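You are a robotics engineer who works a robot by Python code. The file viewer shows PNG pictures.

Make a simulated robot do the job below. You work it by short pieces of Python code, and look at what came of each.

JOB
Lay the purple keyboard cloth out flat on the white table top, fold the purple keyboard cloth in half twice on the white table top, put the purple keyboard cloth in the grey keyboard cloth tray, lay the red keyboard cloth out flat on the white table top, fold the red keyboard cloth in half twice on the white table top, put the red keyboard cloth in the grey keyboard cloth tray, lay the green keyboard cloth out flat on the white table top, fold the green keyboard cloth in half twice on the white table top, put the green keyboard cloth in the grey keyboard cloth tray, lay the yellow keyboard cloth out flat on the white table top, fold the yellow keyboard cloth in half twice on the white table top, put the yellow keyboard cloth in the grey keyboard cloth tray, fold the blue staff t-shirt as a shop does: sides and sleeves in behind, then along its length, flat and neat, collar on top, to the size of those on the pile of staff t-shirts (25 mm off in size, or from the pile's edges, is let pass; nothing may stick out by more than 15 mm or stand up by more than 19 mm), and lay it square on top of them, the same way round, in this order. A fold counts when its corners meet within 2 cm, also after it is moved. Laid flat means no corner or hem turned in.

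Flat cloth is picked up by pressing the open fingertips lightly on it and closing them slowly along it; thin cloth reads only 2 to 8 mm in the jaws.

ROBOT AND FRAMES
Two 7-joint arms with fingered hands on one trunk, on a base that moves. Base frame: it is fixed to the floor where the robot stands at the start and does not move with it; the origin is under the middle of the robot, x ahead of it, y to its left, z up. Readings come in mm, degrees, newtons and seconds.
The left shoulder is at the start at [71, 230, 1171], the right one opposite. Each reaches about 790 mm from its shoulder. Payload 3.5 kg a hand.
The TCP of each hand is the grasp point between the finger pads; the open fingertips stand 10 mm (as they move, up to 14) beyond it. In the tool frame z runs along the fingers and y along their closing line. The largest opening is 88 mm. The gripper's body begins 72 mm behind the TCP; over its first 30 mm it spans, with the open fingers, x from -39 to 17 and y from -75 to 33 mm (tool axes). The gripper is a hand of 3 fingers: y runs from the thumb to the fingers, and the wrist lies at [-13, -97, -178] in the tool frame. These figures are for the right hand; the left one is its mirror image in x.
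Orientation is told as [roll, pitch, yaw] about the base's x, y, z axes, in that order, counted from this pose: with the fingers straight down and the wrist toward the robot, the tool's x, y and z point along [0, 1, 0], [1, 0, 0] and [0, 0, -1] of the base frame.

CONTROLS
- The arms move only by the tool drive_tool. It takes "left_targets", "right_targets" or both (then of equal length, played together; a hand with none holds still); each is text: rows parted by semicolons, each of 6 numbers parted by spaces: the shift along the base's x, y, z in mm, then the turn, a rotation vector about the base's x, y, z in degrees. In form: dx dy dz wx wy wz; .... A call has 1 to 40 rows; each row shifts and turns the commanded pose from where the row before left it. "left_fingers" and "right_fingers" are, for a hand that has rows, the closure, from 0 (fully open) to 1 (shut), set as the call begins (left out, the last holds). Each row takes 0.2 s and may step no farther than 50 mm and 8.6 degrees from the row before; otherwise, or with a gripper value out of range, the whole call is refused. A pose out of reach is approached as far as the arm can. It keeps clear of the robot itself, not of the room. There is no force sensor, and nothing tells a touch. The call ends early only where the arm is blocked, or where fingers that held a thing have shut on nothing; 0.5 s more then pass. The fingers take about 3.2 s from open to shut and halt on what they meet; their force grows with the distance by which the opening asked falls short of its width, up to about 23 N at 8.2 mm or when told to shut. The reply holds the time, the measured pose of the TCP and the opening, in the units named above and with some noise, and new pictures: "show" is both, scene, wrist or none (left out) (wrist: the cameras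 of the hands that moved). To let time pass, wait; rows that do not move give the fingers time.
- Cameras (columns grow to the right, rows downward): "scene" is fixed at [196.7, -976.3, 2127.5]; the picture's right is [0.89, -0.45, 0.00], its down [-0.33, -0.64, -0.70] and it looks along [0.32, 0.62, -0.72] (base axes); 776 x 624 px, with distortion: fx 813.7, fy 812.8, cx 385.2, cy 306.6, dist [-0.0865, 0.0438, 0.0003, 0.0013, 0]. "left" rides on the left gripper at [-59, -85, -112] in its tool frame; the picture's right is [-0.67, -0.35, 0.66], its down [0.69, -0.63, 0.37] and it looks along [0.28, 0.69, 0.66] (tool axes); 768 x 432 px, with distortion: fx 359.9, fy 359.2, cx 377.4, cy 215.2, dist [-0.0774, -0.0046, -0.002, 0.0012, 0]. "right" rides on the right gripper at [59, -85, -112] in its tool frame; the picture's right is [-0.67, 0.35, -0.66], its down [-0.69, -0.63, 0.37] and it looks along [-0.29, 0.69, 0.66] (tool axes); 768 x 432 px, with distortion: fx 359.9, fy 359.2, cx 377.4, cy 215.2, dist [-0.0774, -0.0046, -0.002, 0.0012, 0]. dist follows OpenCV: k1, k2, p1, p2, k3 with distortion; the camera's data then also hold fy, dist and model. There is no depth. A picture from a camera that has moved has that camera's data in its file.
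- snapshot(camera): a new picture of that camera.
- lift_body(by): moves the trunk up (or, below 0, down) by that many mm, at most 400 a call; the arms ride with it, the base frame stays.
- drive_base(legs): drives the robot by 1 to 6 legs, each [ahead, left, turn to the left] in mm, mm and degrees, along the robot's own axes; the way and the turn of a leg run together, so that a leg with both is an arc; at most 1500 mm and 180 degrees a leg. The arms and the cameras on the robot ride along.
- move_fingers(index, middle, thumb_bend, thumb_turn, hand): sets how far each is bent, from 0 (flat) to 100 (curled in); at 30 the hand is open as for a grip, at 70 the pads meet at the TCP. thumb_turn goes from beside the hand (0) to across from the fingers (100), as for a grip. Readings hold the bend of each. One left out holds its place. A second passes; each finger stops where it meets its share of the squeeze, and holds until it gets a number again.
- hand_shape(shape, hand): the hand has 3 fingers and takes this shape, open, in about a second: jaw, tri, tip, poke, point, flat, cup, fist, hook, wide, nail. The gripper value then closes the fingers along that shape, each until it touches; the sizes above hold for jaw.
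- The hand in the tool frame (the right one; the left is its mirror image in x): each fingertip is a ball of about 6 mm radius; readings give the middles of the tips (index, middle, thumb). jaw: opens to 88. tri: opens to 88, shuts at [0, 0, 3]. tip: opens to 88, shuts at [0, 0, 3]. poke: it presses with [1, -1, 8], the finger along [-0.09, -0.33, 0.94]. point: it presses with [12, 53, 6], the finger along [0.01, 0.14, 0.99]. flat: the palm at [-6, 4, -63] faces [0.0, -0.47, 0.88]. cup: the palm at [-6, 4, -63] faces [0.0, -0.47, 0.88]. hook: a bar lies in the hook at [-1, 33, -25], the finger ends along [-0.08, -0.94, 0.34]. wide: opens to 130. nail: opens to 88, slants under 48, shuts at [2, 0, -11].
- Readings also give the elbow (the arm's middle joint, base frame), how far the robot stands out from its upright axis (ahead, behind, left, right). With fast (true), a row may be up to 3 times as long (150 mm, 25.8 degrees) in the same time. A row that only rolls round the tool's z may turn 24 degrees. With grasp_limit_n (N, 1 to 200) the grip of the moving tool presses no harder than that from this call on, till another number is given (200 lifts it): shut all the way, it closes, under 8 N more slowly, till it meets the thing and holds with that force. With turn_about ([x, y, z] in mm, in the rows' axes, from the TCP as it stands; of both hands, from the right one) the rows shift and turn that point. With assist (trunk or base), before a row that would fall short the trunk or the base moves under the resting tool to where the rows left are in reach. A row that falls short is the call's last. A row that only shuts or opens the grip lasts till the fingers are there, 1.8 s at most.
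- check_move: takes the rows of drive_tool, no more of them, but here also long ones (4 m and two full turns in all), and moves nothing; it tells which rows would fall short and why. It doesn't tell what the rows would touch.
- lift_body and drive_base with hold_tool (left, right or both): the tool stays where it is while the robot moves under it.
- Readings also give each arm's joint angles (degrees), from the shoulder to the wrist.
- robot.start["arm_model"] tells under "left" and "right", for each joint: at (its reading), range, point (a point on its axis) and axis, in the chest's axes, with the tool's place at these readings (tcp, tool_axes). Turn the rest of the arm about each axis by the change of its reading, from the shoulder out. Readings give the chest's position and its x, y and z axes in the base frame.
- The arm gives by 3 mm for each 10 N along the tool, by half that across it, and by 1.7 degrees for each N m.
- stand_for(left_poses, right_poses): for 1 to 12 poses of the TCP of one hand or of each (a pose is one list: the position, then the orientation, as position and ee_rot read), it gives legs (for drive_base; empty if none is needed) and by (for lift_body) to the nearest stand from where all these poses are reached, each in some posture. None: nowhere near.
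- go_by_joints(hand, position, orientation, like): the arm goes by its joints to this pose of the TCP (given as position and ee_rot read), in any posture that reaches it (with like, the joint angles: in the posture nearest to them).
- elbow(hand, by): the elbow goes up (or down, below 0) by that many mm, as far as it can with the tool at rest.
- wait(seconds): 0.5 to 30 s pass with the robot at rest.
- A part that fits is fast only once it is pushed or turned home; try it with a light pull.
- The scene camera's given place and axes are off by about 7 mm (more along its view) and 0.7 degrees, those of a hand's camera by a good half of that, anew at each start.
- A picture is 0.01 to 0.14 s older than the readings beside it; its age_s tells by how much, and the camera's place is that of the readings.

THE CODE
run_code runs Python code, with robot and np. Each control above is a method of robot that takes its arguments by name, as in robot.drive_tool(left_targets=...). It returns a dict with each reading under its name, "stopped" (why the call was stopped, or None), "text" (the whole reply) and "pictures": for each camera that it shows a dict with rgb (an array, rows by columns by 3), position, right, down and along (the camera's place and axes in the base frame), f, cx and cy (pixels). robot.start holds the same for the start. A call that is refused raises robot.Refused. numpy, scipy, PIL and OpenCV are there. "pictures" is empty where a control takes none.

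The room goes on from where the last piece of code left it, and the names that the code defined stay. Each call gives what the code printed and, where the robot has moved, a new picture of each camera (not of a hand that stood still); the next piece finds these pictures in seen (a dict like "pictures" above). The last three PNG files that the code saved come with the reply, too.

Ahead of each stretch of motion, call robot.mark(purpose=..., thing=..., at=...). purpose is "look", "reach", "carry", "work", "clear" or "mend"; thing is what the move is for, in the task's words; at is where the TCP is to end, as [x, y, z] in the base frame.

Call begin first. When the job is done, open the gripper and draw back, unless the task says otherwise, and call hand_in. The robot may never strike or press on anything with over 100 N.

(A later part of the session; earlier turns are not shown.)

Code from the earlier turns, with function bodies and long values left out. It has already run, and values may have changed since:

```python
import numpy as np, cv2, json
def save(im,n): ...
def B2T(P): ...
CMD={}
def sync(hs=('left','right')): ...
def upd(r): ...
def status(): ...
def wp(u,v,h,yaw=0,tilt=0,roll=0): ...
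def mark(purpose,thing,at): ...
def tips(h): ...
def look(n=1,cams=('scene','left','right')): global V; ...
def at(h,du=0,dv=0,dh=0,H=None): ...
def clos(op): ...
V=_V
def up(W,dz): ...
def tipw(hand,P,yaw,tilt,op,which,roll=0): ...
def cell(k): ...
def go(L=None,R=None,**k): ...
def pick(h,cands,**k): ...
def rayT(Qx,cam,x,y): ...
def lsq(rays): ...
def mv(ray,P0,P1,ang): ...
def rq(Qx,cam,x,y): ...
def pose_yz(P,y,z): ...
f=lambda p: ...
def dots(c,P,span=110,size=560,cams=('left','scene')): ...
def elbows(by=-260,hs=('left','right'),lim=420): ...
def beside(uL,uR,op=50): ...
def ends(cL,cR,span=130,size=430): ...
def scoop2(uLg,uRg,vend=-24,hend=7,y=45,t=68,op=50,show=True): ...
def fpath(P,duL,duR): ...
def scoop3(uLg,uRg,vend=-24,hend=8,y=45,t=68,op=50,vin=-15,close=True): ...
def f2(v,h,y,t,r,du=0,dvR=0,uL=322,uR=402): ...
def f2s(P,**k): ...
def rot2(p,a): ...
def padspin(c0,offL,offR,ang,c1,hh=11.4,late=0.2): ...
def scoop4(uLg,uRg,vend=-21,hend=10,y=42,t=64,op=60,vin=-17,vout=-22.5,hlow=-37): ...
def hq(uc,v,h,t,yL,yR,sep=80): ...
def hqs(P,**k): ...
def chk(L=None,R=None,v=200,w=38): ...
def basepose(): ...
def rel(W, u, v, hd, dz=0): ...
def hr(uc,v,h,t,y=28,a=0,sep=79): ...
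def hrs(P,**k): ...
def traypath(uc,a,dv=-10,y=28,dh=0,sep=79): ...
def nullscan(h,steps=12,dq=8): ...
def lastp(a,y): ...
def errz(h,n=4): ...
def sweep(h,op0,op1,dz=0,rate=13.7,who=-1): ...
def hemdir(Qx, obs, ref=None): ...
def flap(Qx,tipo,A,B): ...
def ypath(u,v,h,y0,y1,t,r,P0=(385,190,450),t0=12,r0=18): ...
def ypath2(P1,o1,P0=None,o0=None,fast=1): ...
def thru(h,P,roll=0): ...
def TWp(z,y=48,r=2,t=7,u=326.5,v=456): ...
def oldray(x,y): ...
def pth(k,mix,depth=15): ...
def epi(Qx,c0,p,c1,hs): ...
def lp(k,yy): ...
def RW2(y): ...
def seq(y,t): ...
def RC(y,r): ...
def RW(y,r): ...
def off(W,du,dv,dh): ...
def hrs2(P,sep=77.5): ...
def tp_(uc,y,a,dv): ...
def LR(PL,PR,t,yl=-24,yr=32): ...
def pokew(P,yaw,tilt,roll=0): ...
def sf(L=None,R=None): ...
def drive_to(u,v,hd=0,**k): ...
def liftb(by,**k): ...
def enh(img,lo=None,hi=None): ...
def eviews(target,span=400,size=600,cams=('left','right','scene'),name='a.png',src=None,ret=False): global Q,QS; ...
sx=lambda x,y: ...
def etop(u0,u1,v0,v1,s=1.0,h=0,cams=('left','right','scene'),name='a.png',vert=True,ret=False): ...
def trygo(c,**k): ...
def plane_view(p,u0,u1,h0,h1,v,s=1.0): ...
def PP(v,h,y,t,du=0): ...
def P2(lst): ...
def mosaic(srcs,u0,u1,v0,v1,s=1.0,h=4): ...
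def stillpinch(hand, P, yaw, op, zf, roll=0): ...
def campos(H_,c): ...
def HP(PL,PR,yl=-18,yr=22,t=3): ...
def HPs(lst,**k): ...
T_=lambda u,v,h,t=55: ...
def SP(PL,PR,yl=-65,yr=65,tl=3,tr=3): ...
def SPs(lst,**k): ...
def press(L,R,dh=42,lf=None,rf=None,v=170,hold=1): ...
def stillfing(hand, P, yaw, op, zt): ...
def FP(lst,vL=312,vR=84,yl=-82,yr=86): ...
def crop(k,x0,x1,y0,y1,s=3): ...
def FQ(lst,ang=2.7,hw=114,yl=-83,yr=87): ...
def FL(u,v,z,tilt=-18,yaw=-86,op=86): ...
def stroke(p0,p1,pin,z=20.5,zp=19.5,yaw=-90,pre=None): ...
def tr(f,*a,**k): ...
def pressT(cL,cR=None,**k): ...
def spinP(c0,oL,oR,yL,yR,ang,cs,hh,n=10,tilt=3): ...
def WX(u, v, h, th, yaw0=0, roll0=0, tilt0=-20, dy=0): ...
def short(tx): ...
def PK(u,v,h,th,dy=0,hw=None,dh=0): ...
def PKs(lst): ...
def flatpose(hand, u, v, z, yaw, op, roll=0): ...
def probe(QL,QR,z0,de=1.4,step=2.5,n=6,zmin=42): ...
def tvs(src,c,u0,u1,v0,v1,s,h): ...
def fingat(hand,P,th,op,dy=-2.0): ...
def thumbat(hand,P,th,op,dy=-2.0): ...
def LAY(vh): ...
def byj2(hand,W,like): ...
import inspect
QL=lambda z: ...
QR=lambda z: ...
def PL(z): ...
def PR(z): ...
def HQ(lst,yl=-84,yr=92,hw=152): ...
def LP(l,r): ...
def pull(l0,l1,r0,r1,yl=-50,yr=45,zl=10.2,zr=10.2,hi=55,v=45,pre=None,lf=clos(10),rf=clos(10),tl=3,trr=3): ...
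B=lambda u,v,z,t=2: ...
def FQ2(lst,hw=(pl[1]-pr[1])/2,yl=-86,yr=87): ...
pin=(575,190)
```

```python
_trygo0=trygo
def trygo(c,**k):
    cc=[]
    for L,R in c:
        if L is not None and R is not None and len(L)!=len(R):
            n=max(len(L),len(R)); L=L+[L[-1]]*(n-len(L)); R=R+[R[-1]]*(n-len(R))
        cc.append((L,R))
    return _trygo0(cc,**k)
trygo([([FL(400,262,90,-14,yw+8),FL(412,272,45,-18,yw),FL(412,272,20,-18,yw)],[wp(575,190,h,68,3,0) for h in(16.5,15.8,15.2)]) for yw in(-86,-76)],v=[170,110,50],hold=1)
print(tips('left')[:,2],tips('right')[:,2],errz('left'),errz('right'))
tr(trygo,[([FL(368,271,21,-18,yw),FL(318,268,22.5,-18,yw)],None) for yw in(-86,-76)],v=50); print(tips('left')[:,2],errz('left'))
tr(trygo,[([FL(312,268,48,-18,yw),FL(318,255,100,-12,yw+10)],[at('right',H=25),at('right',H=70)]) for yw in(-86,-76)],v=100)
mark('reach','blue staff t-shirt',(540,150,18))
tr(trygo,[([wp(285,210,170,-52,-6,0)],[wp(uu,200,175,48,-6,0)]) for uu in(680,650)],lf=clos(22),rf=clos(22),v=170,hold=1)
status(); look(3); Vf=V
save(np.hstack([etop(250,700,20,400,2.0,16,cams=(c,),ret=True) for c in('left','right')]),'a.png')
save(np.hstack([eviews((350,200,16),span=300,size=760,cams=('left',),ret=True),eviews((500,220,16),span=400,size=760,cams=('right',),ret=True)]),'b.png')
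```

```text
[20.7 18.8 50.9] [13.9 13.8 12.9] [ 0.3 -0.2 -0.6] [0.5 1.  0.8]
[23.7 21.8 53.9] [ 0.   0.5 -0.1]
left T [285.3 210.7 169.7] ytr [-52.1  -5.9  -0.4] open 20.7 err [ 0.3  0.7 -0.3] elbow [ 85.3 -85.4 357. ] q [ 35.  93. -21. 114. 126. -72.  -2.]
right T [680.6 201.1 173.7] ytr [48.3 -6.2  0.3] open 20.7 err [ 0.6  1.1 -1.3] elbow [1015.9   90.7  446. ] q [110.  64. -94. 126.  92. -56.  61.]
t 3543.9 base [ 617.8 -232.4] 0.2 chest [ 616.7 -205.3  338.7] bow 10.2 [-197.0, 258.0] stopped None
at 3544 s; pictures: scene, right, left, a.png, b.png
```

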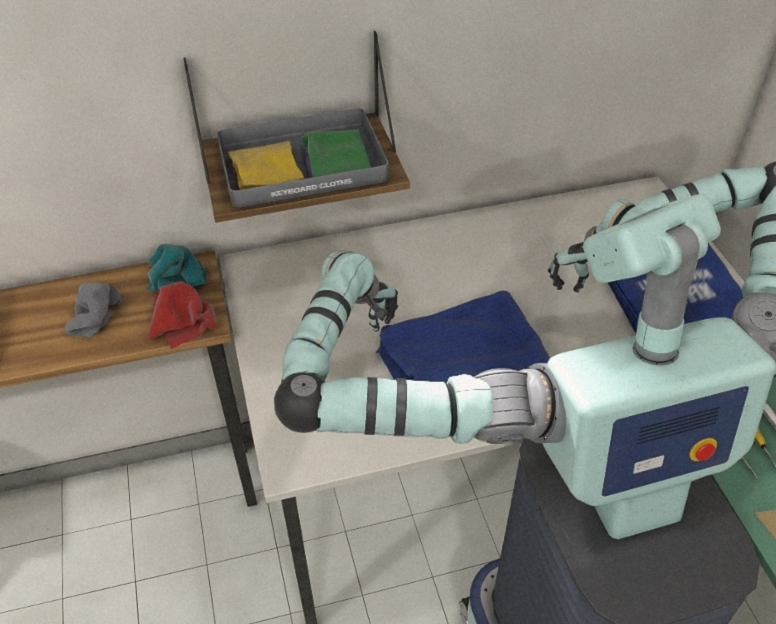

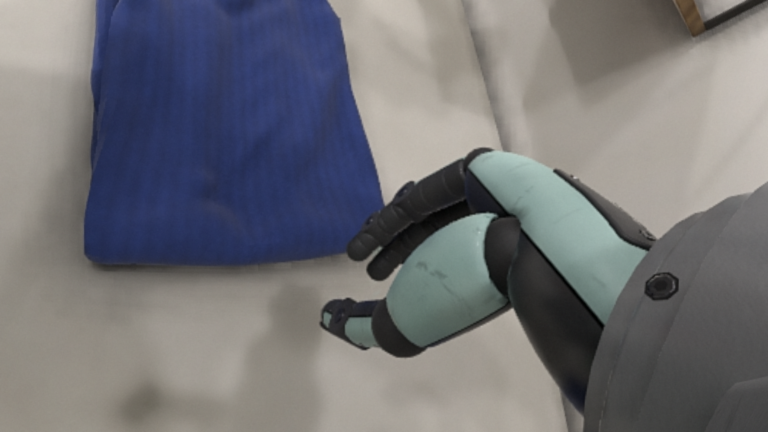

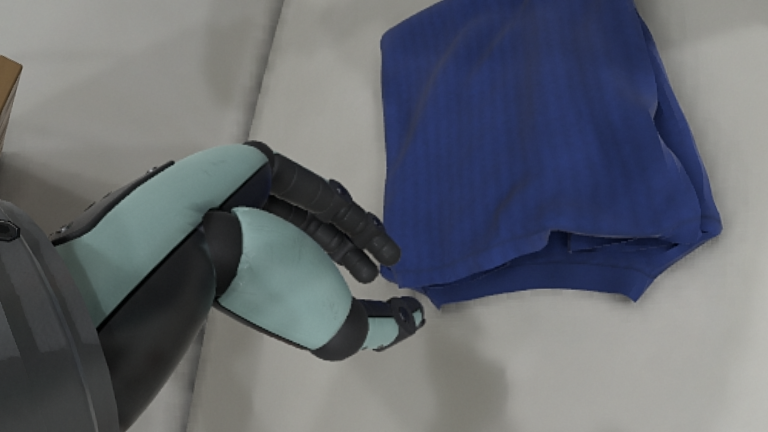

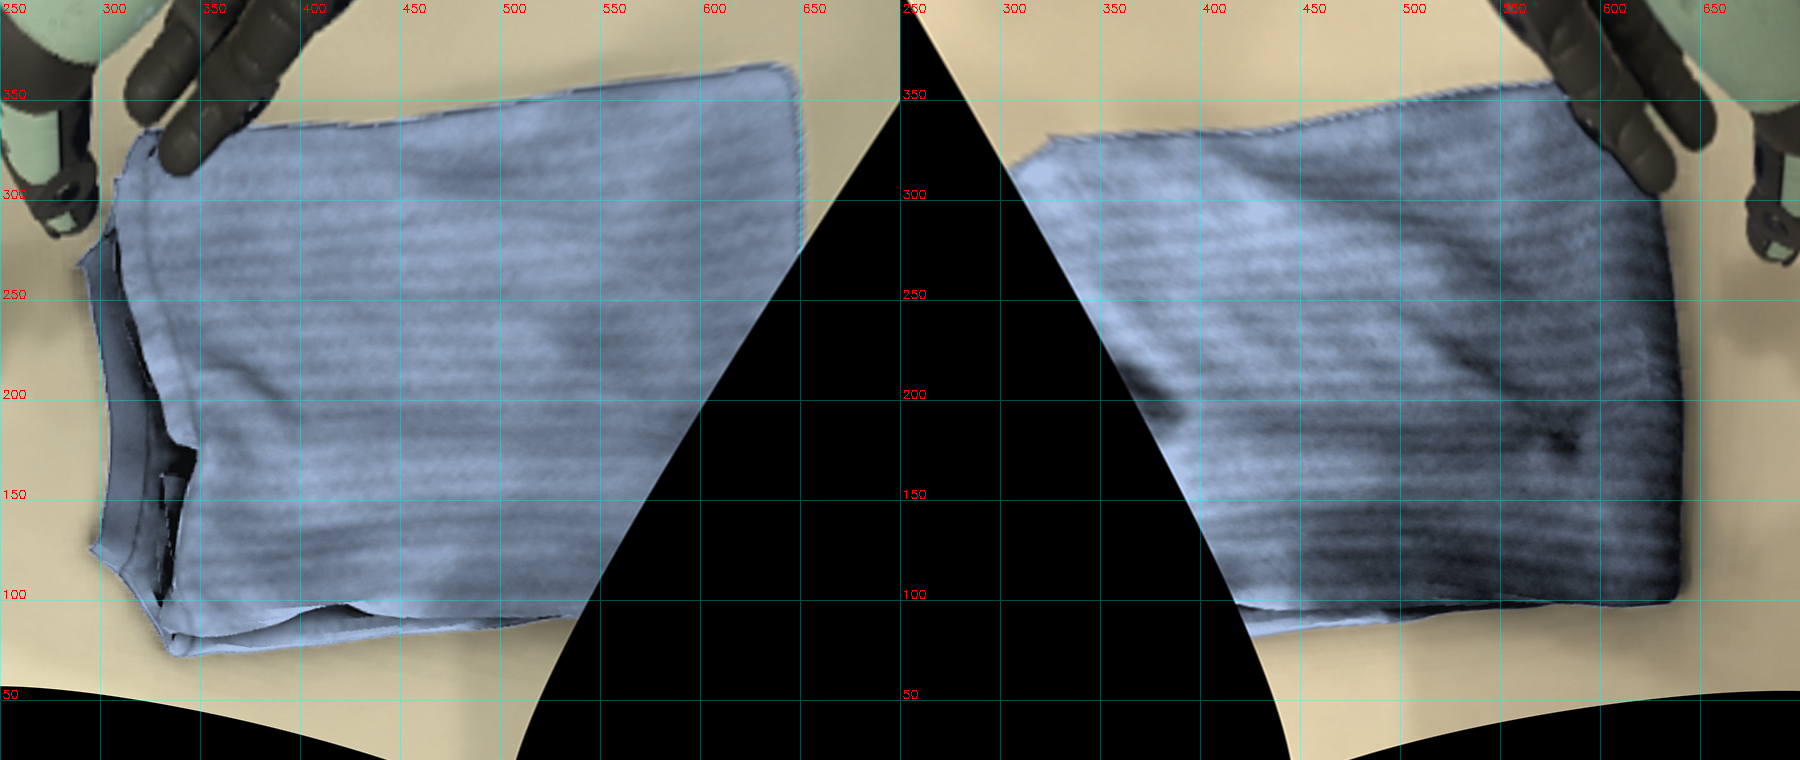

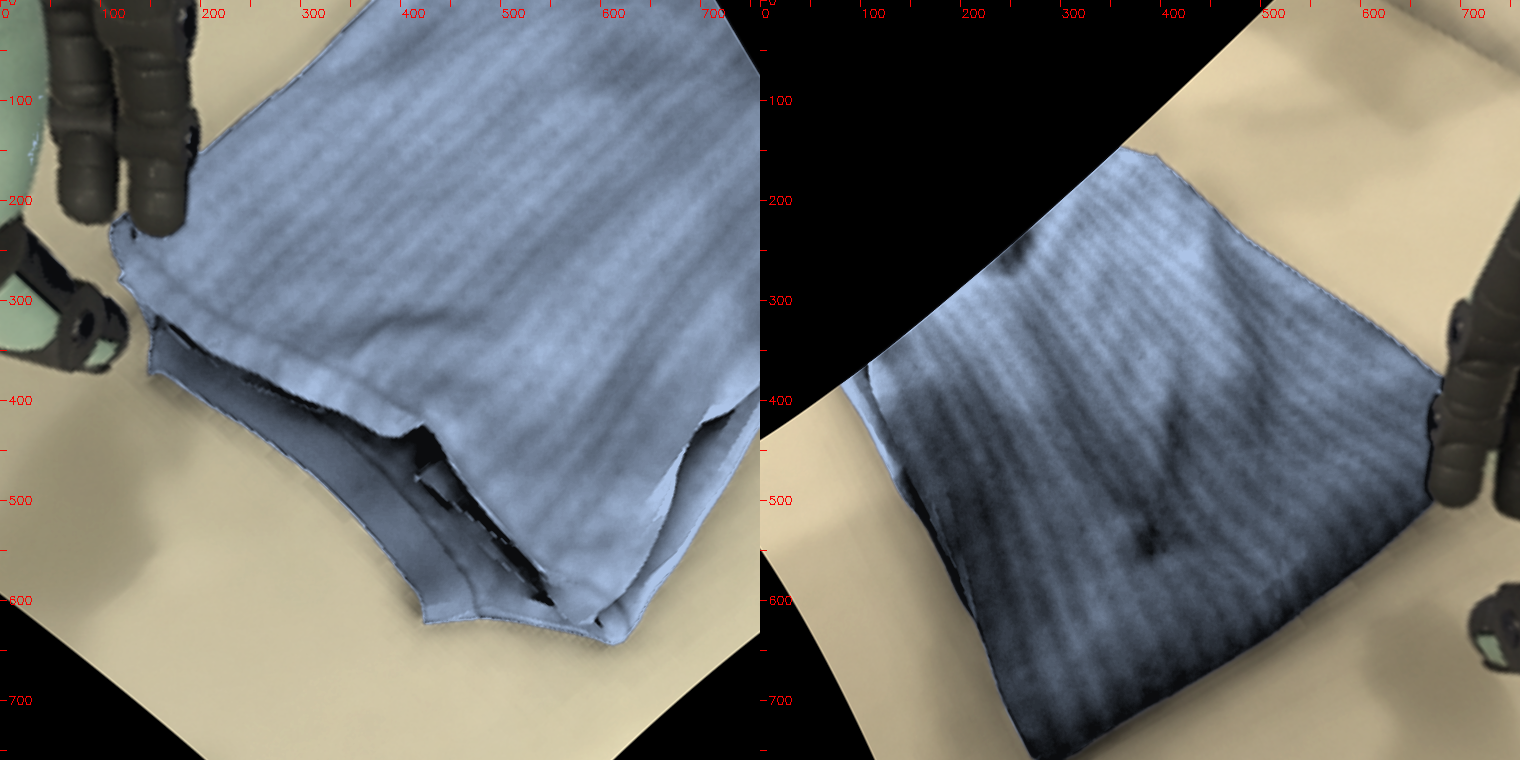

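```python
print(inspect.currentframe().f_code.co_filename)
c0=(466,214); oL=(-72,66); oR=(76,-62); ang=84.5; cs=[(525,232),(590,212)]
sel=None
for yL,yR in((-100,15),(-95,25),(-105,22),(-90,30)):
    SL,SR=spinP(c0,oL,oR,yL,yR,ang,cs,18.0)
    ok,n,tx=chk([up(SL[0],45)]+SL+[up(SL[-1],40)],[up(SR[0],45)]+SR+[up(SR[-1],40)],200,42); print(yL,yR,ok,short(tx))
    if ok: break
assert ok
mark('work','blue staff t-shirt',(660,282,17))
QL=lambda z: wp(c0[0]+oL[0],c0[1]+oL[1],z,yL,3,0); QR=lambda z: wp(c0[0]+oR[0],c0[1]+oR[1],z,yR,3,0)
go(L=QL(55),R=QR(55),v=170,w=42)
z=probe(QL,QR,25,de=1.5,step=2.5,zmin=12); print(z)
SL,_=spinP(c0,oL,oR,yL,yR,ang,cs,z[0]); _,SR=spinP(c0,oL,oR,yL,yR,ang,cs,z[1])
tr(go,L=SL[1:],R=SR[1:],v=70,w=20,hold=1)
print(tips('left')[:,2],tips('right')[:,2],errz('left'),errz('right'))
mark('reach','blue staff t-shirt',(690,360,15))
tr(trygo,[([up(SL[-1],40),wp(440,vv,150,-22,-6,0)],[up(SR[-1],40),wp(745,vv,150,y,-6,0)]) for vv,y in((270,22),(290,35))],lf=clos(38),rf=clos(38),v=[80,160],w=42,hold=1)
status(); look(3); Vf=V
save(np.hstack([etop(400,790,0,440,2.0,16,cams=(c,),ret=True) for c in('left','right')]),'a.png')
```

```text
code910
-100 15 True every row is in reach
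base [-0.3 -0.7]
[22.5 22.5] [-0.2  0.3] [np.float64(18.124545447352943), np.float64(19.577873395213373)]
[20. 20.] [0.5 0.7] [np.float64(16.32454544735299), np.float64(16.6943369552572)]
[17.5 17.5] [1.3 1.7] [np.float64(15.943360773424843), np.float64(15.1943369552572)]
[15.  17.5] [2.7 0.7] [np.float64(14.041622287036603), np.float64(14.760017373474057)]
[15. 15.] [2.8 2.7] [np.float64(14.141622287036625), np.float64(14.660830266847142)]
[15. 15.]
[15.5 15.6 14.9] [15.  15.9 16.4] [-0.   0.8  2.4] [0.8 0.7 2.5]
left T [441.1 270.7 149.5] ytr [-22.   -5.8  -0.1] open 37.7 err [ 1.1  0.7 -0.5] elbow [247.1  44.5 151. ] q [  46.   34.  -12.  117.   92. -134.   71.]
right T [746.2 271.  149.1] ytr [22.  -6.1  0. ] open 38.5 err [ 1.2  1.  -0.9] elbow [943.9  73.6 544. ] q [ 138.   52. -140.  117.   78.  -27.   87.]
t 3567.3 base [ 617.8 -232.5] 0.2 chest [ 617.6 -204.9  338.6] bow 10.3 [-197.0, 258.0] stopped None
at 3567 s; pictures: scene, right, left, a.png
```

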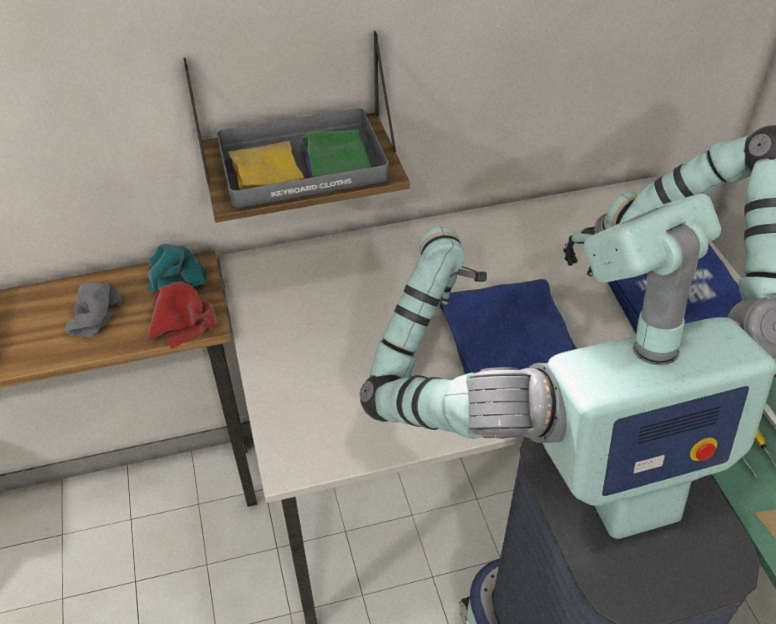

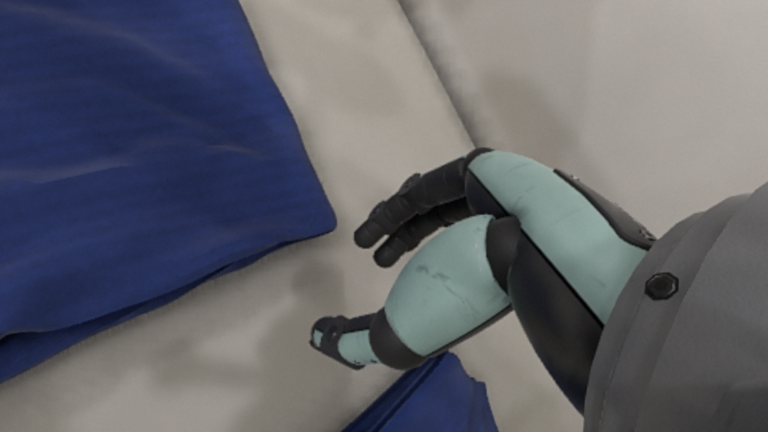

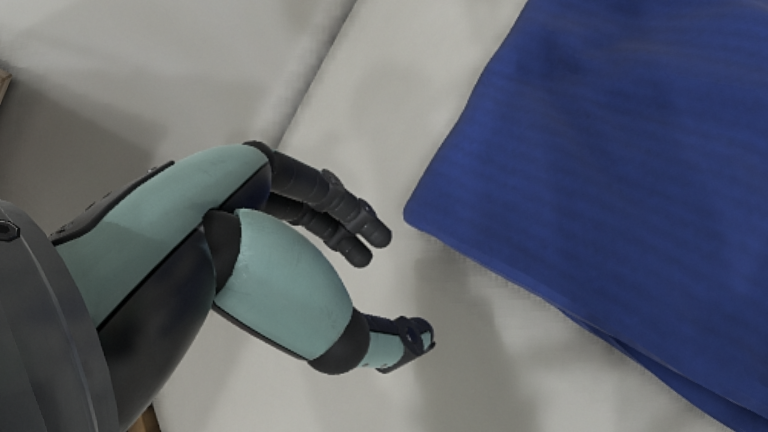

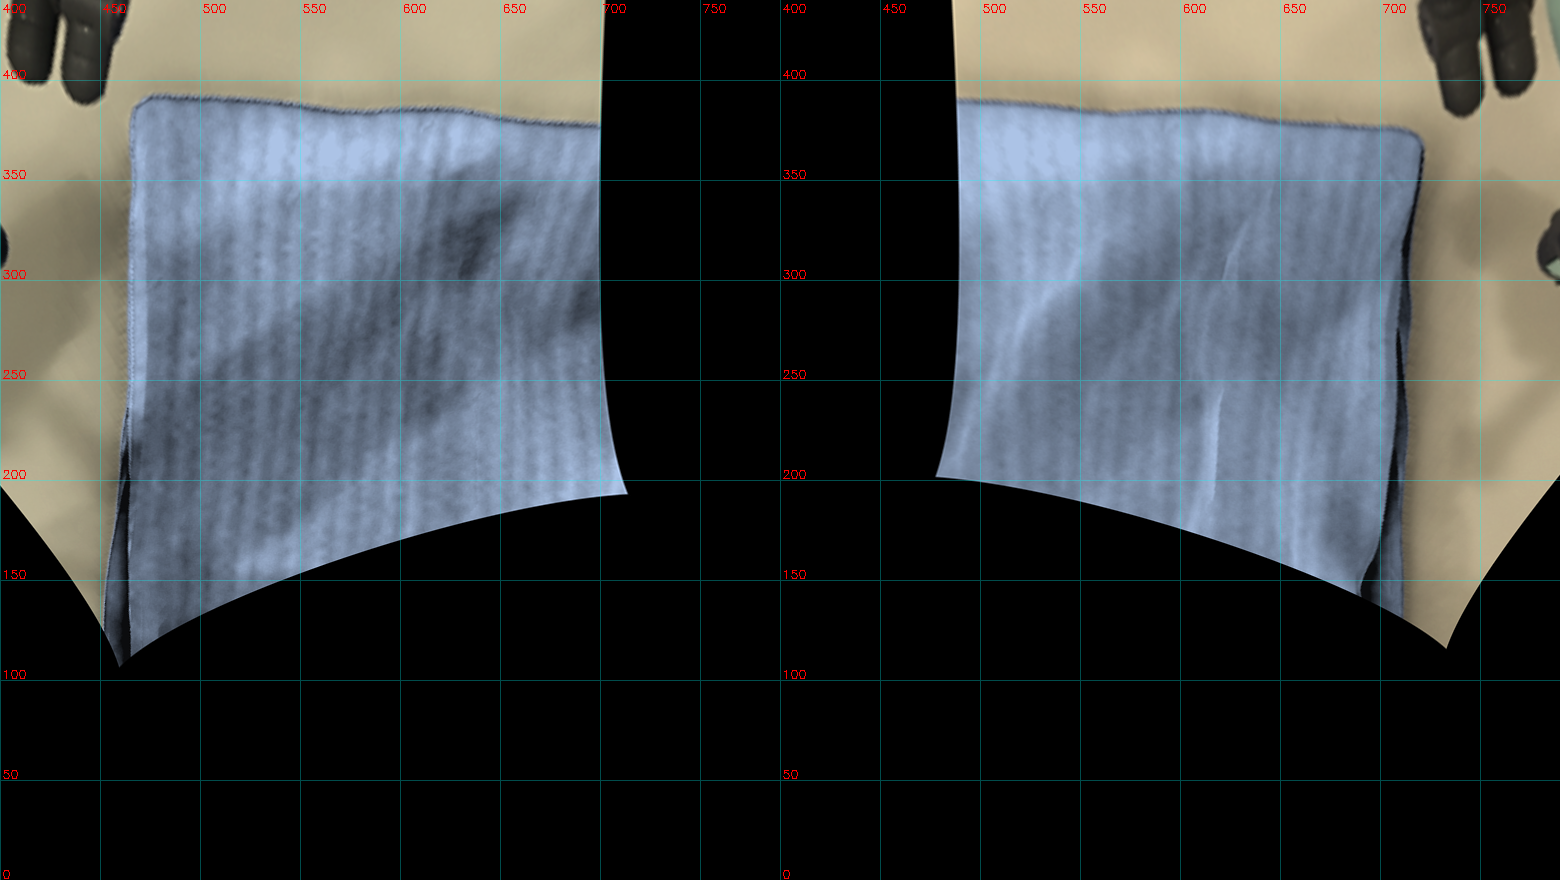

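```python
mark('reach','blue staff t-shirt',(688,346,15))
r=robot.elbow(hand='right',by=-170.0); upd(r); sync()
GL0,_,tL=stillpinch('left',(497,352,15.2),-9,38,6.1); GR0,_,tR=stillpinch('right',(686,338,15.0),-3,38,5.8)
GL1=tipw('left',(497,352,15.0),-9,-21,8,'thumb'); GR1=tipw('right',(686,338,14.6),-3,-21,8,'thumb')
ok,n,tx=chk([up(GL0,40),up(GL0,12),GL0,GL1],[up(GR0,40),up(GR0,12),GR0,GR1],100); print(ok,short(tx)); assert ok
go(L=[up(GL0,45),up(GL0,14),GL0],R=[up(GR0,45),up(GR0,14),GR0],v=[150,70,25],hold=1)
status(); print(tips('left'),tips('right'),errz('left'),errz('right'))
look(1); A=np.hstack([eviews((500,375,8),span=150,size=600,cams=('left',),ret=True),eviews((688,361,8),span=150,size=600,cams=('right',),ret=True)])
save(A,'a.png')
```

```text
True every row is in reach
left T [500.8 376.9  13.6] ytr [-9.  -8.5 -0.2] open 38.0 err [-0.2 -0.2  0.7] elbow [334.2  67.8 136. ] q [  52.   18.  -23.   80.   53. -100.   55.]
right T [687.6 363.9  14.1] ytr [-3.  -8.3 -0.1] open 39.0 err [0.3 0.5 1.4] elbow [928.6 141.9 290. ] q [ 84.  36. -83.  81.  75. -76.  98.]
t 3571.6 base [ 617.8 -232.4] 0.2 chest [ 617.9 -205.   338.1] bow 10.3 [-197.0, 258.0] stopped None
[[510.1 400.3   7.8]
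 [495.4 401.9   7.3]
 [497.4 351.1  15.5]] [[684.9 388.3   7.5]
 [698.1 387.9   7.5]
 [687.  337.9  15.1]] [-0.2 -0.2  0.7] [0.3 0.5 1.4]
at 3572 s; pictures: scene, right, left, a.png
```

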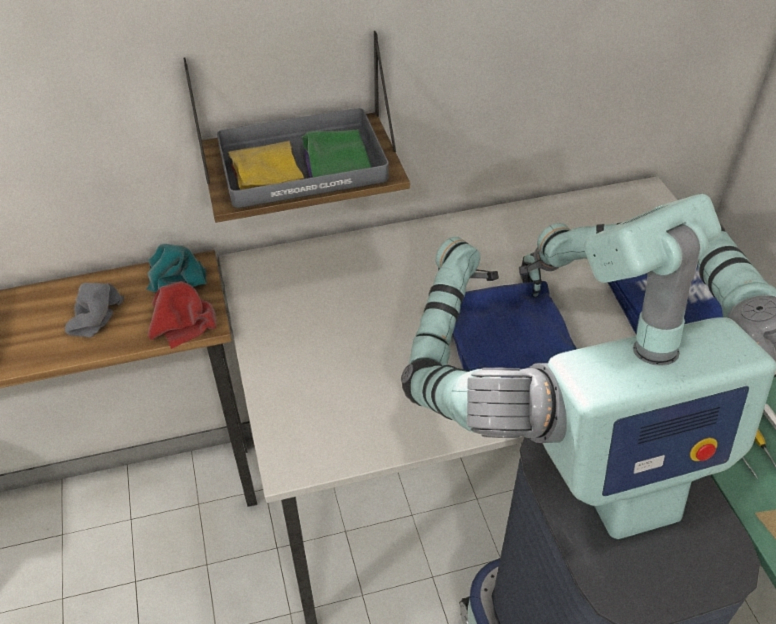

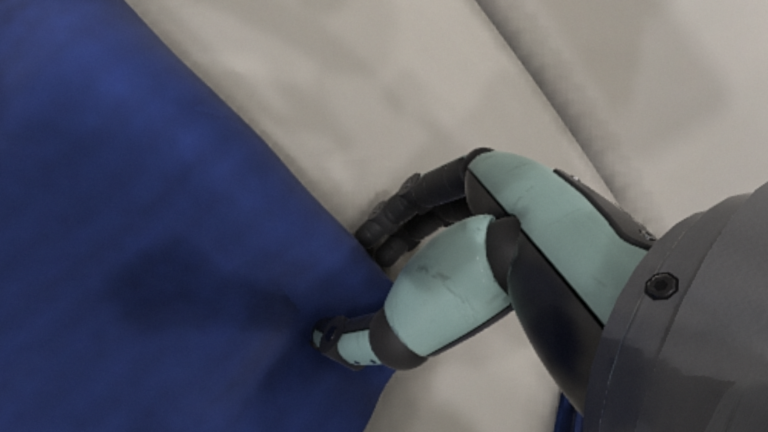

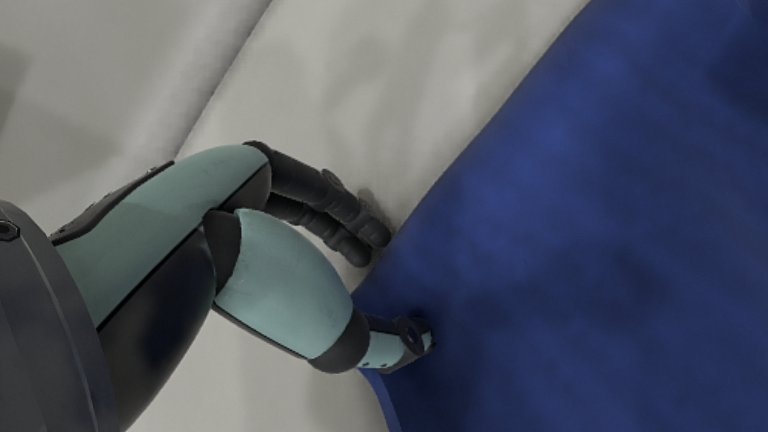

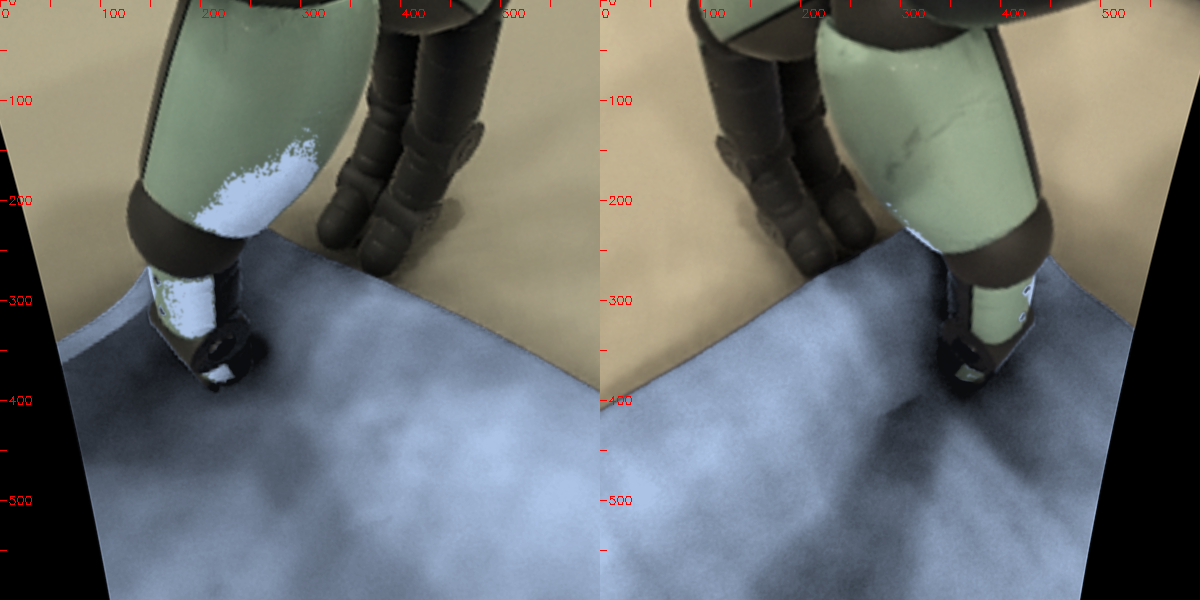

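```python
tr(go,L=up(GL1,-0.6),R=up(GR1,-0.6),lf=1.0,rf=1.0,v=13,w=10,ease=False,hold=5)
print(tips('left'),tips('right'),errz('left'),errz('right'))
look(1); B=np.hstack([eviews((500,362,8),span=150,size=600,cams=('left',),ret=True),eviews((688,350,8),span=150,size=600,cams=('right',),ret=True)])
pL=B2T(CMD['left'][0]); pR=B2T(CMD['right'][0]); HW=np.linalg.norm((pR-pL)[:2])/2; DY0=np.degrees(np.arctan2(pR[1]-pL[1],pR[0]-pL[0])); print(pL,pR,HW,DY0)
def PK(u,v,h,th,dy=0,hw=None,dh=0):
    hw=hw or HW; a=np.radians(dy); d=np.array([np.cos(a),np.sin(a)])*hw
    return WX(u-d[0],v-d[1],h+dh,th,-6+(-3-DY0),0,-21,dy),WX(u+d[0],v+d[1],h-dh,th,(-3-DY0),0,-21,dy)
mark('carry','blue staff t-shirt',(1100,105,60))
c=(pL+pR)/2
L_,R_=PKs([(c[0],c[1]-4,70,-12,DY0)]); tr(go,L=L_,R=R_,v=50,hold=1)
status(); print(tips('left'),tips('right')); look(2)
C=np.hstack([eviews((520,350,55),span=220,size=600,cams=('left',),ret=True),eviews((668,338,55),span=220,size=600,cams=('right',),ret=True)])
save(np.vstack([B,C]),'a.png')
```

```text
[[503.4 359.4  11.6]
 [489.5 361.9  10.5]
 [496.6 345.7  18. ]] [[681.5 348.4  12.1]
 [697.2 349.   10.8]
 [686.6 333.7  17.2]] [-0.1 -0.9  1.7] [-0.2 -0.3  2.3]
[498.7 362.6  13. ] [686.6 348.7  12.6] 94.19787967214657 -4.2258877486753805
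left T [498.4 358.8  69.1] ytr [ -8.8 -12.2   0.5] open 0.0 err [-0.3  0.2 -0.9] elbow [339.  79. 147.] q [  55.   18.  -18.   86.   64. -120.   64.]
right T [686.4 344.9  70.4] ytr [ -3.  -12.3  -0.4] open 0.0 err [-0.2  0.2  0.4] elbow [939.6 143.2 325. ] q [ 89.  41. -81.  88.  87. -85. 100.]
t 3578.8 base [ 617.8 -232.5] 0.2 chest [ 617.8 -203.9  337.9] bow 10.4 [-197.0, 258.0] stopped None
[[502.8 358.   65.8]
 [489.7 360.1  65.5]
 [495.8 343.   69.9]] [[681.6 345.4  67.6]
 [695.5 346.2  65.2]
 [686.8 331.5  71. ]]
at 3579 s; pictures: scene, right, left, a.png
```

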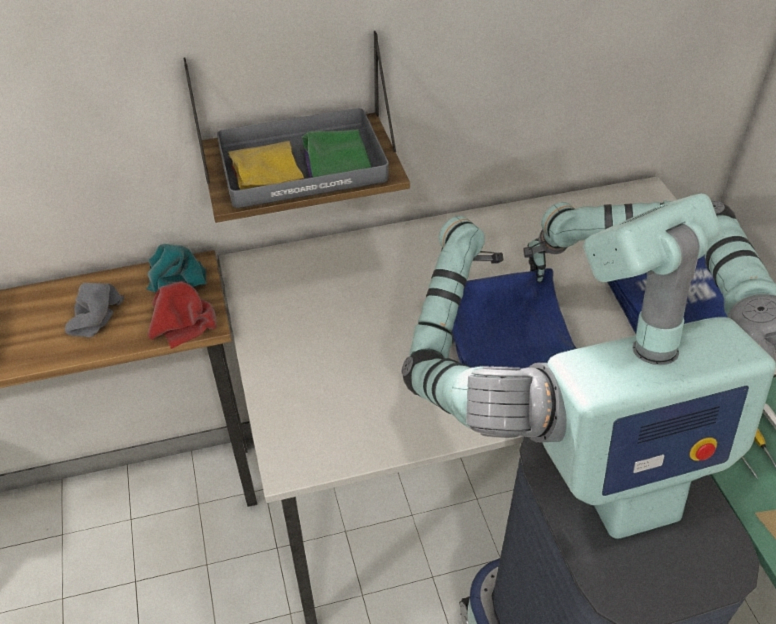

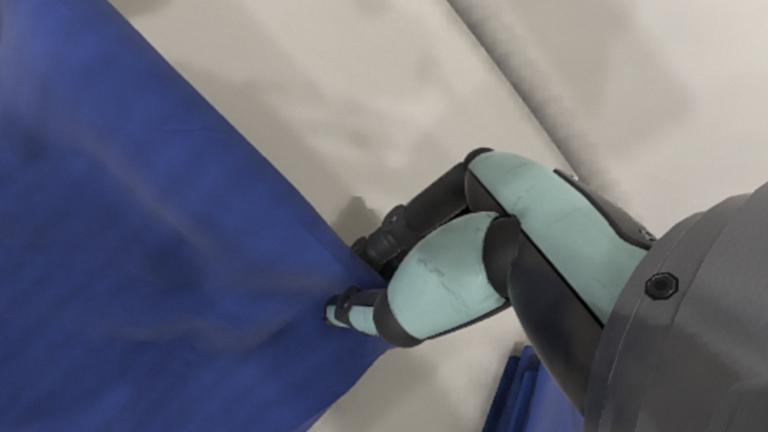

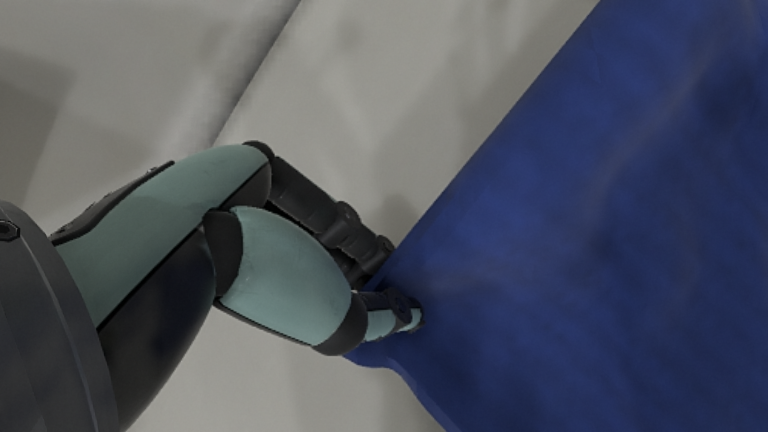

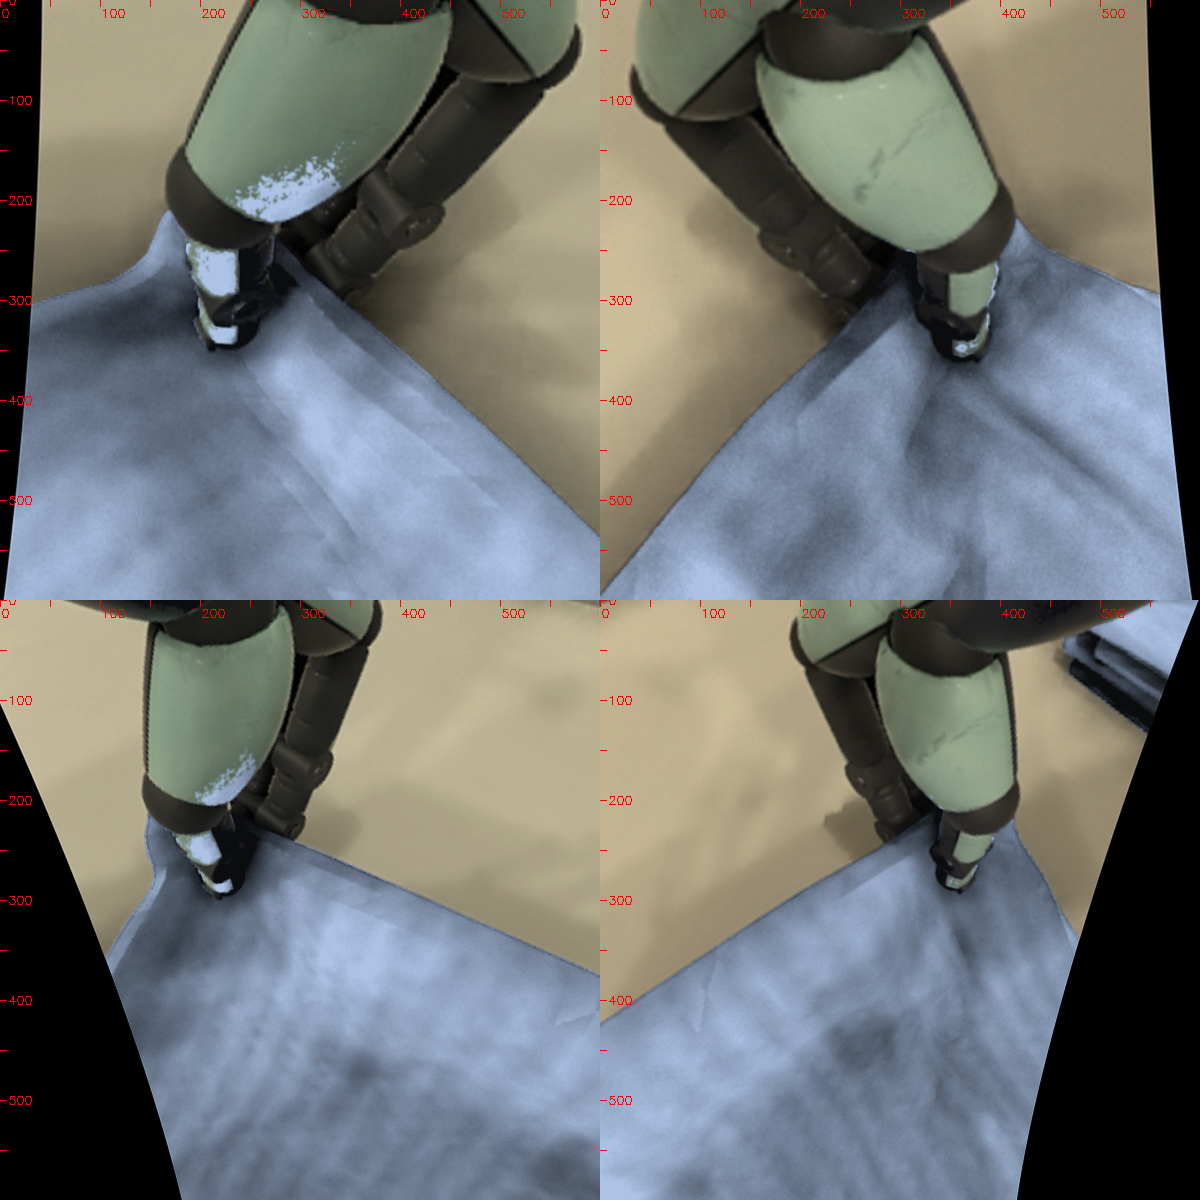

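```python
def LAY(vh): return 1002+(vh-83)*0.03
L_,R_=PKs([(593,345,150,-5,-4),(595,345,260,8,-3),(598,365,360,20,-1),(600,385,402,26,0)])
trygo([(L_,R_)],v=100,hold=2); look(1); A=crop('scene',420,680,120,380,3)
pA=lambda v0:[(LAY(v0),v0,398,44,-2),(LAY(v0),v0,340,44,-2),(LAY(410),410,326,44,-2),(LAY(350),350,310,44,-2),(LAY(300),300,282,43,-2),(LAY(255),255,245,42,-2)]
sel=None
for v0 in(462,452,444):
    for st in((605,-224,-21),(606,-216,-22),(604,-218,-25)):
        LA,RA=PKs([(920,425,402,36,-12)]+pA(v0)); ok,n,tx=chk([rel(w,*st) for w in LA],[rel(w,*st) for w in RA],250,43); print(v0,st,ok,'' if ok else short(tx)[:200])
        if ok: sel=(v0,st); break
    if sel: break
assert sel
drive_to(*sel[1]); status()
trygo([(LA[:2],RA[:2])],v=100,w=20,hold=4)
status(); print(tips('left'),tips('right')); look(3)
save(np.hstack([enh(V['left']['rgb']),enh(V['right']['rgb'])]),'a.png')
save(np.hstack([A,crop('scene',516,776,70,330,3)]),'b.png')
```

```text
462 (605, -224, -21) False left hand would fall short: row 7 (row 7: the arm would meet the robot's body; short by 4.0 mm and 1.0 degrees; another posture of the arm reaches the
462 (606, -216, -22) True 
left T [731.8 399.5 401. ] ytr [-26.7  25.9   3.6] open 0.0 err [0. 0. 0.] elbow [498.3 235.9 282. ] q [  81.   23.  -12.  101.   62. -132.   75.]
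right T [907.8 329.4 401.9] ytr [-20.5  26.1  -1.1] open 0.0 err [0. 0. 0.] elbow [1058.7  -31.1  468. ] q [114.  55. -71. 100.  81. -94. 101.]
t 3586.2 base [ 604.2 -214.9] -21.7 chest [ 615.8 -188.7  337.4] bow 10.4 [-196.0, 259.0] stopped None
left T [922.2 465.4 398.1] ytr [-8.3 43.5  6.2] open 0.0 err [3.  0.1 0.1] elbow [646.1 149.3 389. ] q [110.   0. -41.  29.  16. -84.  88.]
right T [1107.3  458.2  398.4] ytr [-0.8 43.8 -1.3] open 0.0 err [-0.2 -0.5  0.4] elbow [1072.   -16.1  395. ] q [ 98.  51. -62.  50.  94. -27.   6.]
t 3590.7 base [ 604.1 -215. ] -21.7 chest [ 618.2 -189.1  337.1] bow 10.4 [-196.0, 259.0] stopped None
[[926.7 467.8 395.9]
 [913.6 469.  396.7]
 [920.6 456.7 385. ]] [[1102.6  460.8  396.9]
 [1118.6  463.9  397.8]
 [1108.3  450.8  387.6]]
at 3591 s; pictures: scene, right, left, a.png, b.png
```

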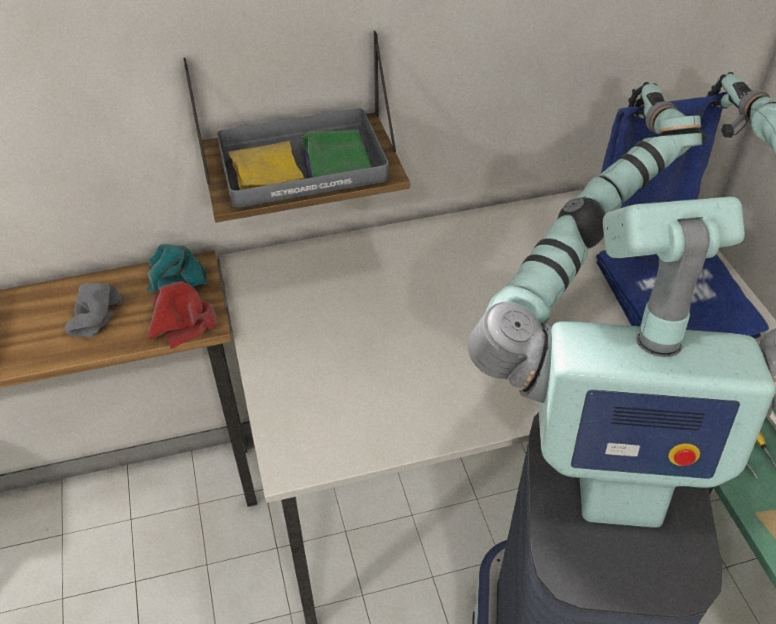

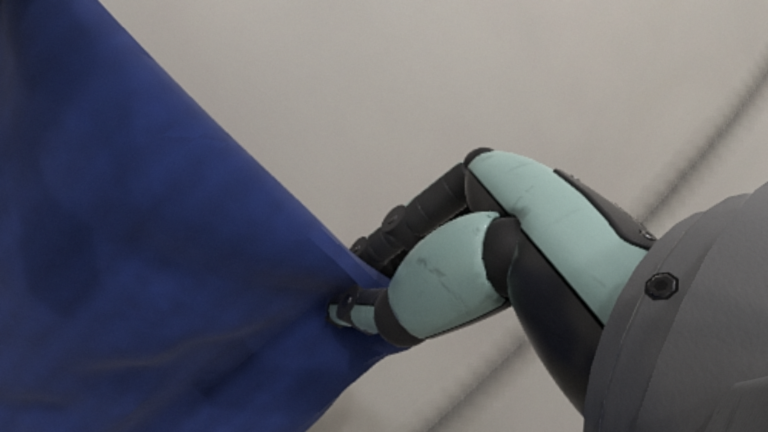

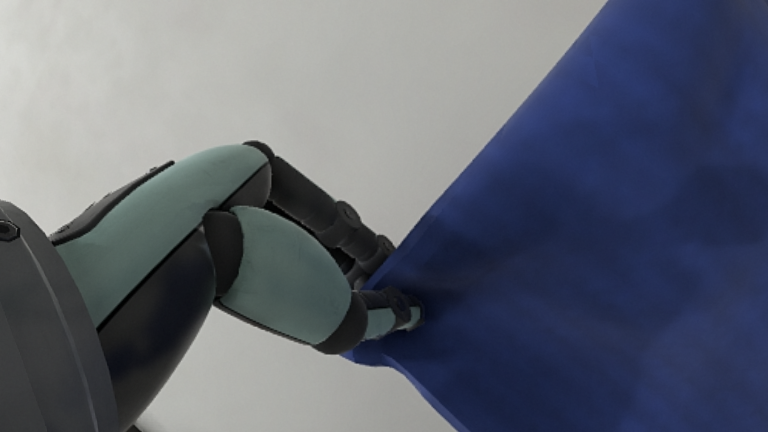

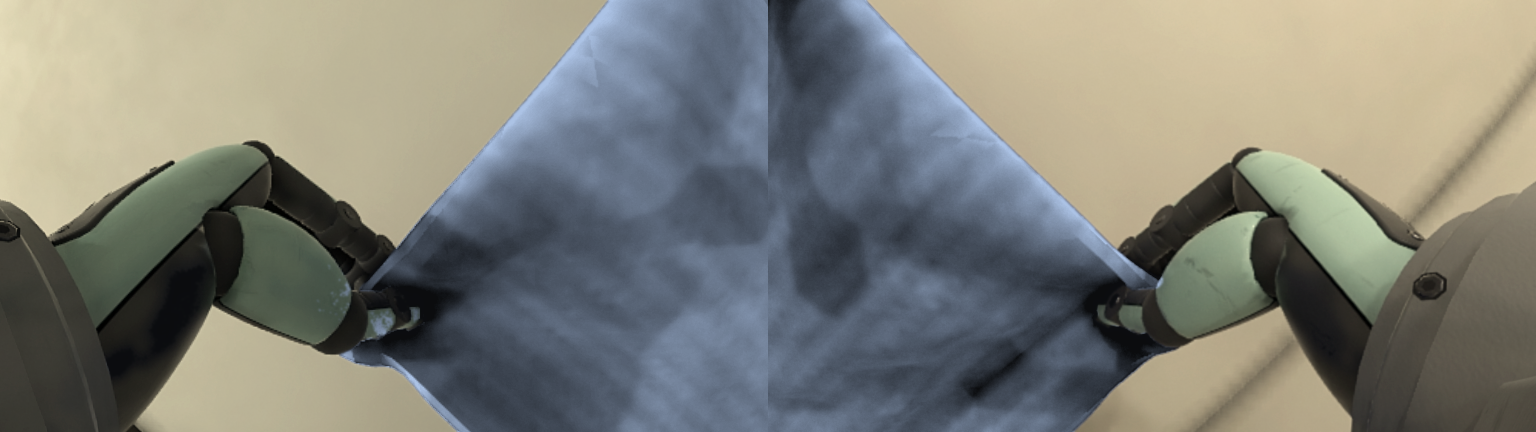

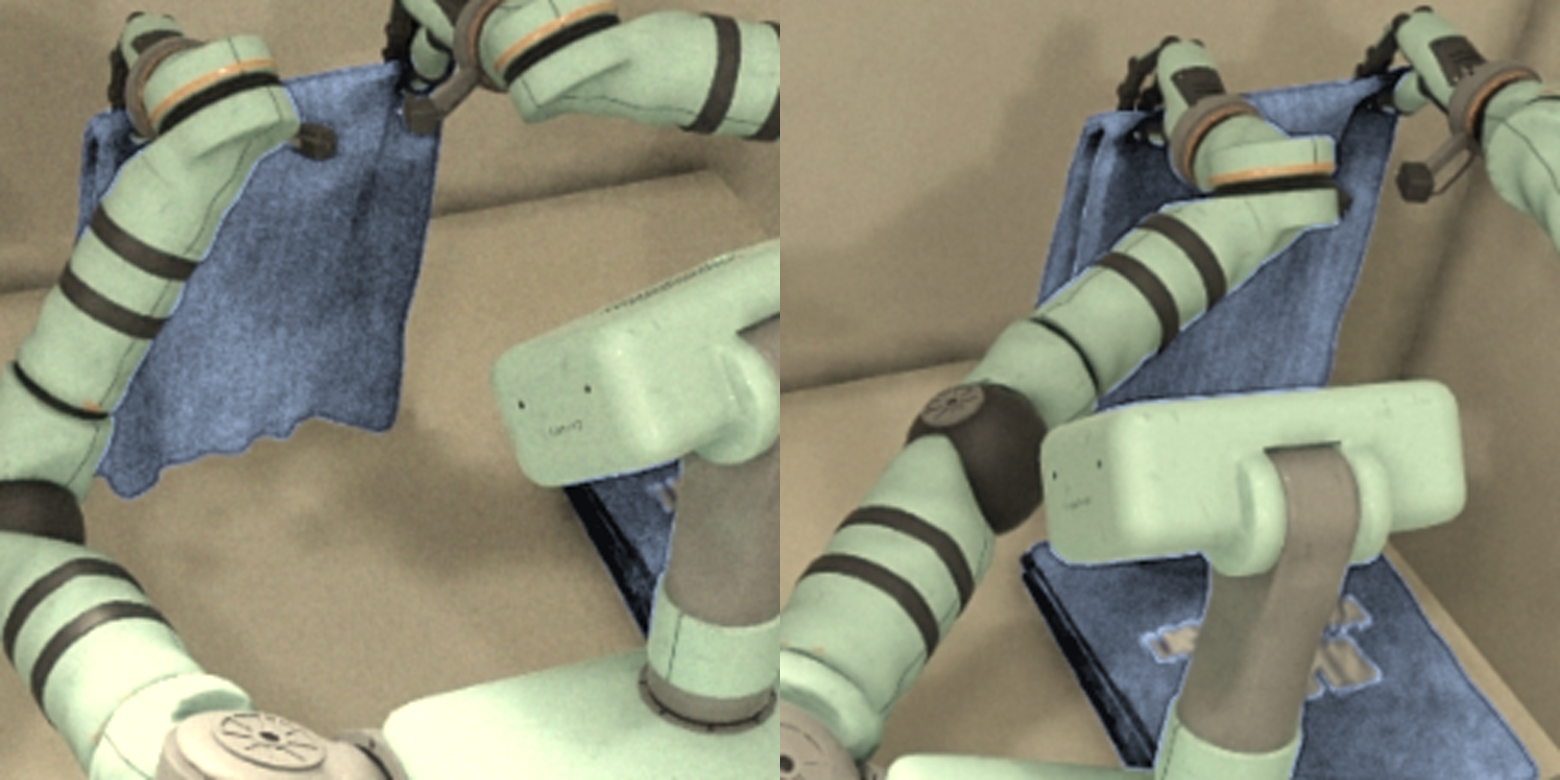

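```python
trygo([(LA[2:],RA[2:])],v=70,w=20,hold=1); status(); look(1); A=crop('scene',546,776,130,370,3)
pB=[(LAY(226),226,236,42,-2),(LAY(182),182,188,41,-2),(LAY(150),150,134,40,-1.9),(LAY(138),138,90,39,-1.8),(LAY(131),131,64,38,-1.8)]
LB,RB=PKs(pB); sel2=None
for st in((610,-305,-20.5),(610,-290,-21.5),(610,-320,-20.5)):
    ok,n,tx=chk([rel(w,*st) for w in [LA[-1]]+LB],[rel(w,*st) for w in [RA[-1]]+RB],150,30); print(st,ok,short(tx))
    if ok: sel2=st; break
assert sel2
drive_to(*sel2,hold_tool='both'); status()
trygo([(LB,RB)],v=60,w=20,hold=2)
status(); print(tips('left'),tips('right')); look(3)
save(np.hstack([eviews((935,125,55),span=220,size=700,cams=('left',),ret=True),eviews((1075,120,55),span=220,size=700,cams=('right',),ret=True)]),'a.png')
save(A,'b.png')
etop(800,1220,0,520,2.0,56,cams=('scene',),name='c.png')
```

```text
left T [913.1 257.  245.2] ytr [-8.  41.7  6.1] open 0.0 err [ 0.1 -1.3  0.2] elbow [623.9 152.8 251. ] q [  85.   -2.  -58.   81.   42. -148.  134.]
right T [1101.   251.1  245.6] ytr [-0.6 42.1 -1.3] open 0.0 err [-0.3 -0.7  0.6] elbow [1158.5 -224.9  315. ] q [ 46.  82. -34. 111.  35. -25.  64.]
t 3596.9 base [ 604.1 -215. ] -21.7 chest [ 618.3 -190.5  336.9] bow 10.4 [-196.0, 259.0] stopped None
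(610, -305, -20.5) True every row is in reach
left T [913.  256.9 245.2] ytr [-7.8 42.   5.6] open 0.0 err [0. 0. 0.] elbow [603.2  95.4 296. ] q [  93.    6.  -65.   72.   40. -124.  125.]
right T [1101.2  250.9  246.3] ytr [-0.6 42.1 -1.3] open 0.0 err [0. 0. 0.] elbow [1151.8 -227.3  301. ] q [ 62.  70. -45.  95.  41. -26.  55.]
t 3600.0 base [ 610.  -303.5] -20.6 chest [ 623.9 -279.   337. ] bow 10.4 [-196.0, 259.0] stopped None
left T [908.9 133.3  64.5] ytr [-7.7 37.8  5.2] open 0.0 err [-0.4 -0.7  0.5] elbow [621.3  43.  211. ] q [  79.   -6.  -84.   71.   48. -138.  155.]
right T [1097.1  127.1   64.8] ytr [-0.2 38.2 -1.3] open 0.0 err [-0.5 -0.9  0.8] elbow [1130.1 -343.2  193. ] q [ 20.  64. -26. 106.  11. -17.  59.]
t 3605.4 base [ 610.  -303.4] -20.6 chest [ 623.3 -280.6  336.9] bow 10.3 [-196.0, 259.0] stopped None
[[913.4 135.4  62. ]
 [900.2 136.7  62.7]
 [907.2 123.3  52.4]] [[1092.4  129.5   63.1]
 [1108.3  132.8   63.7]
 [1098.1  118.7   54.8]]
at 3606 s; pictures: scene, right, left, a.png, b.png, c.png
```

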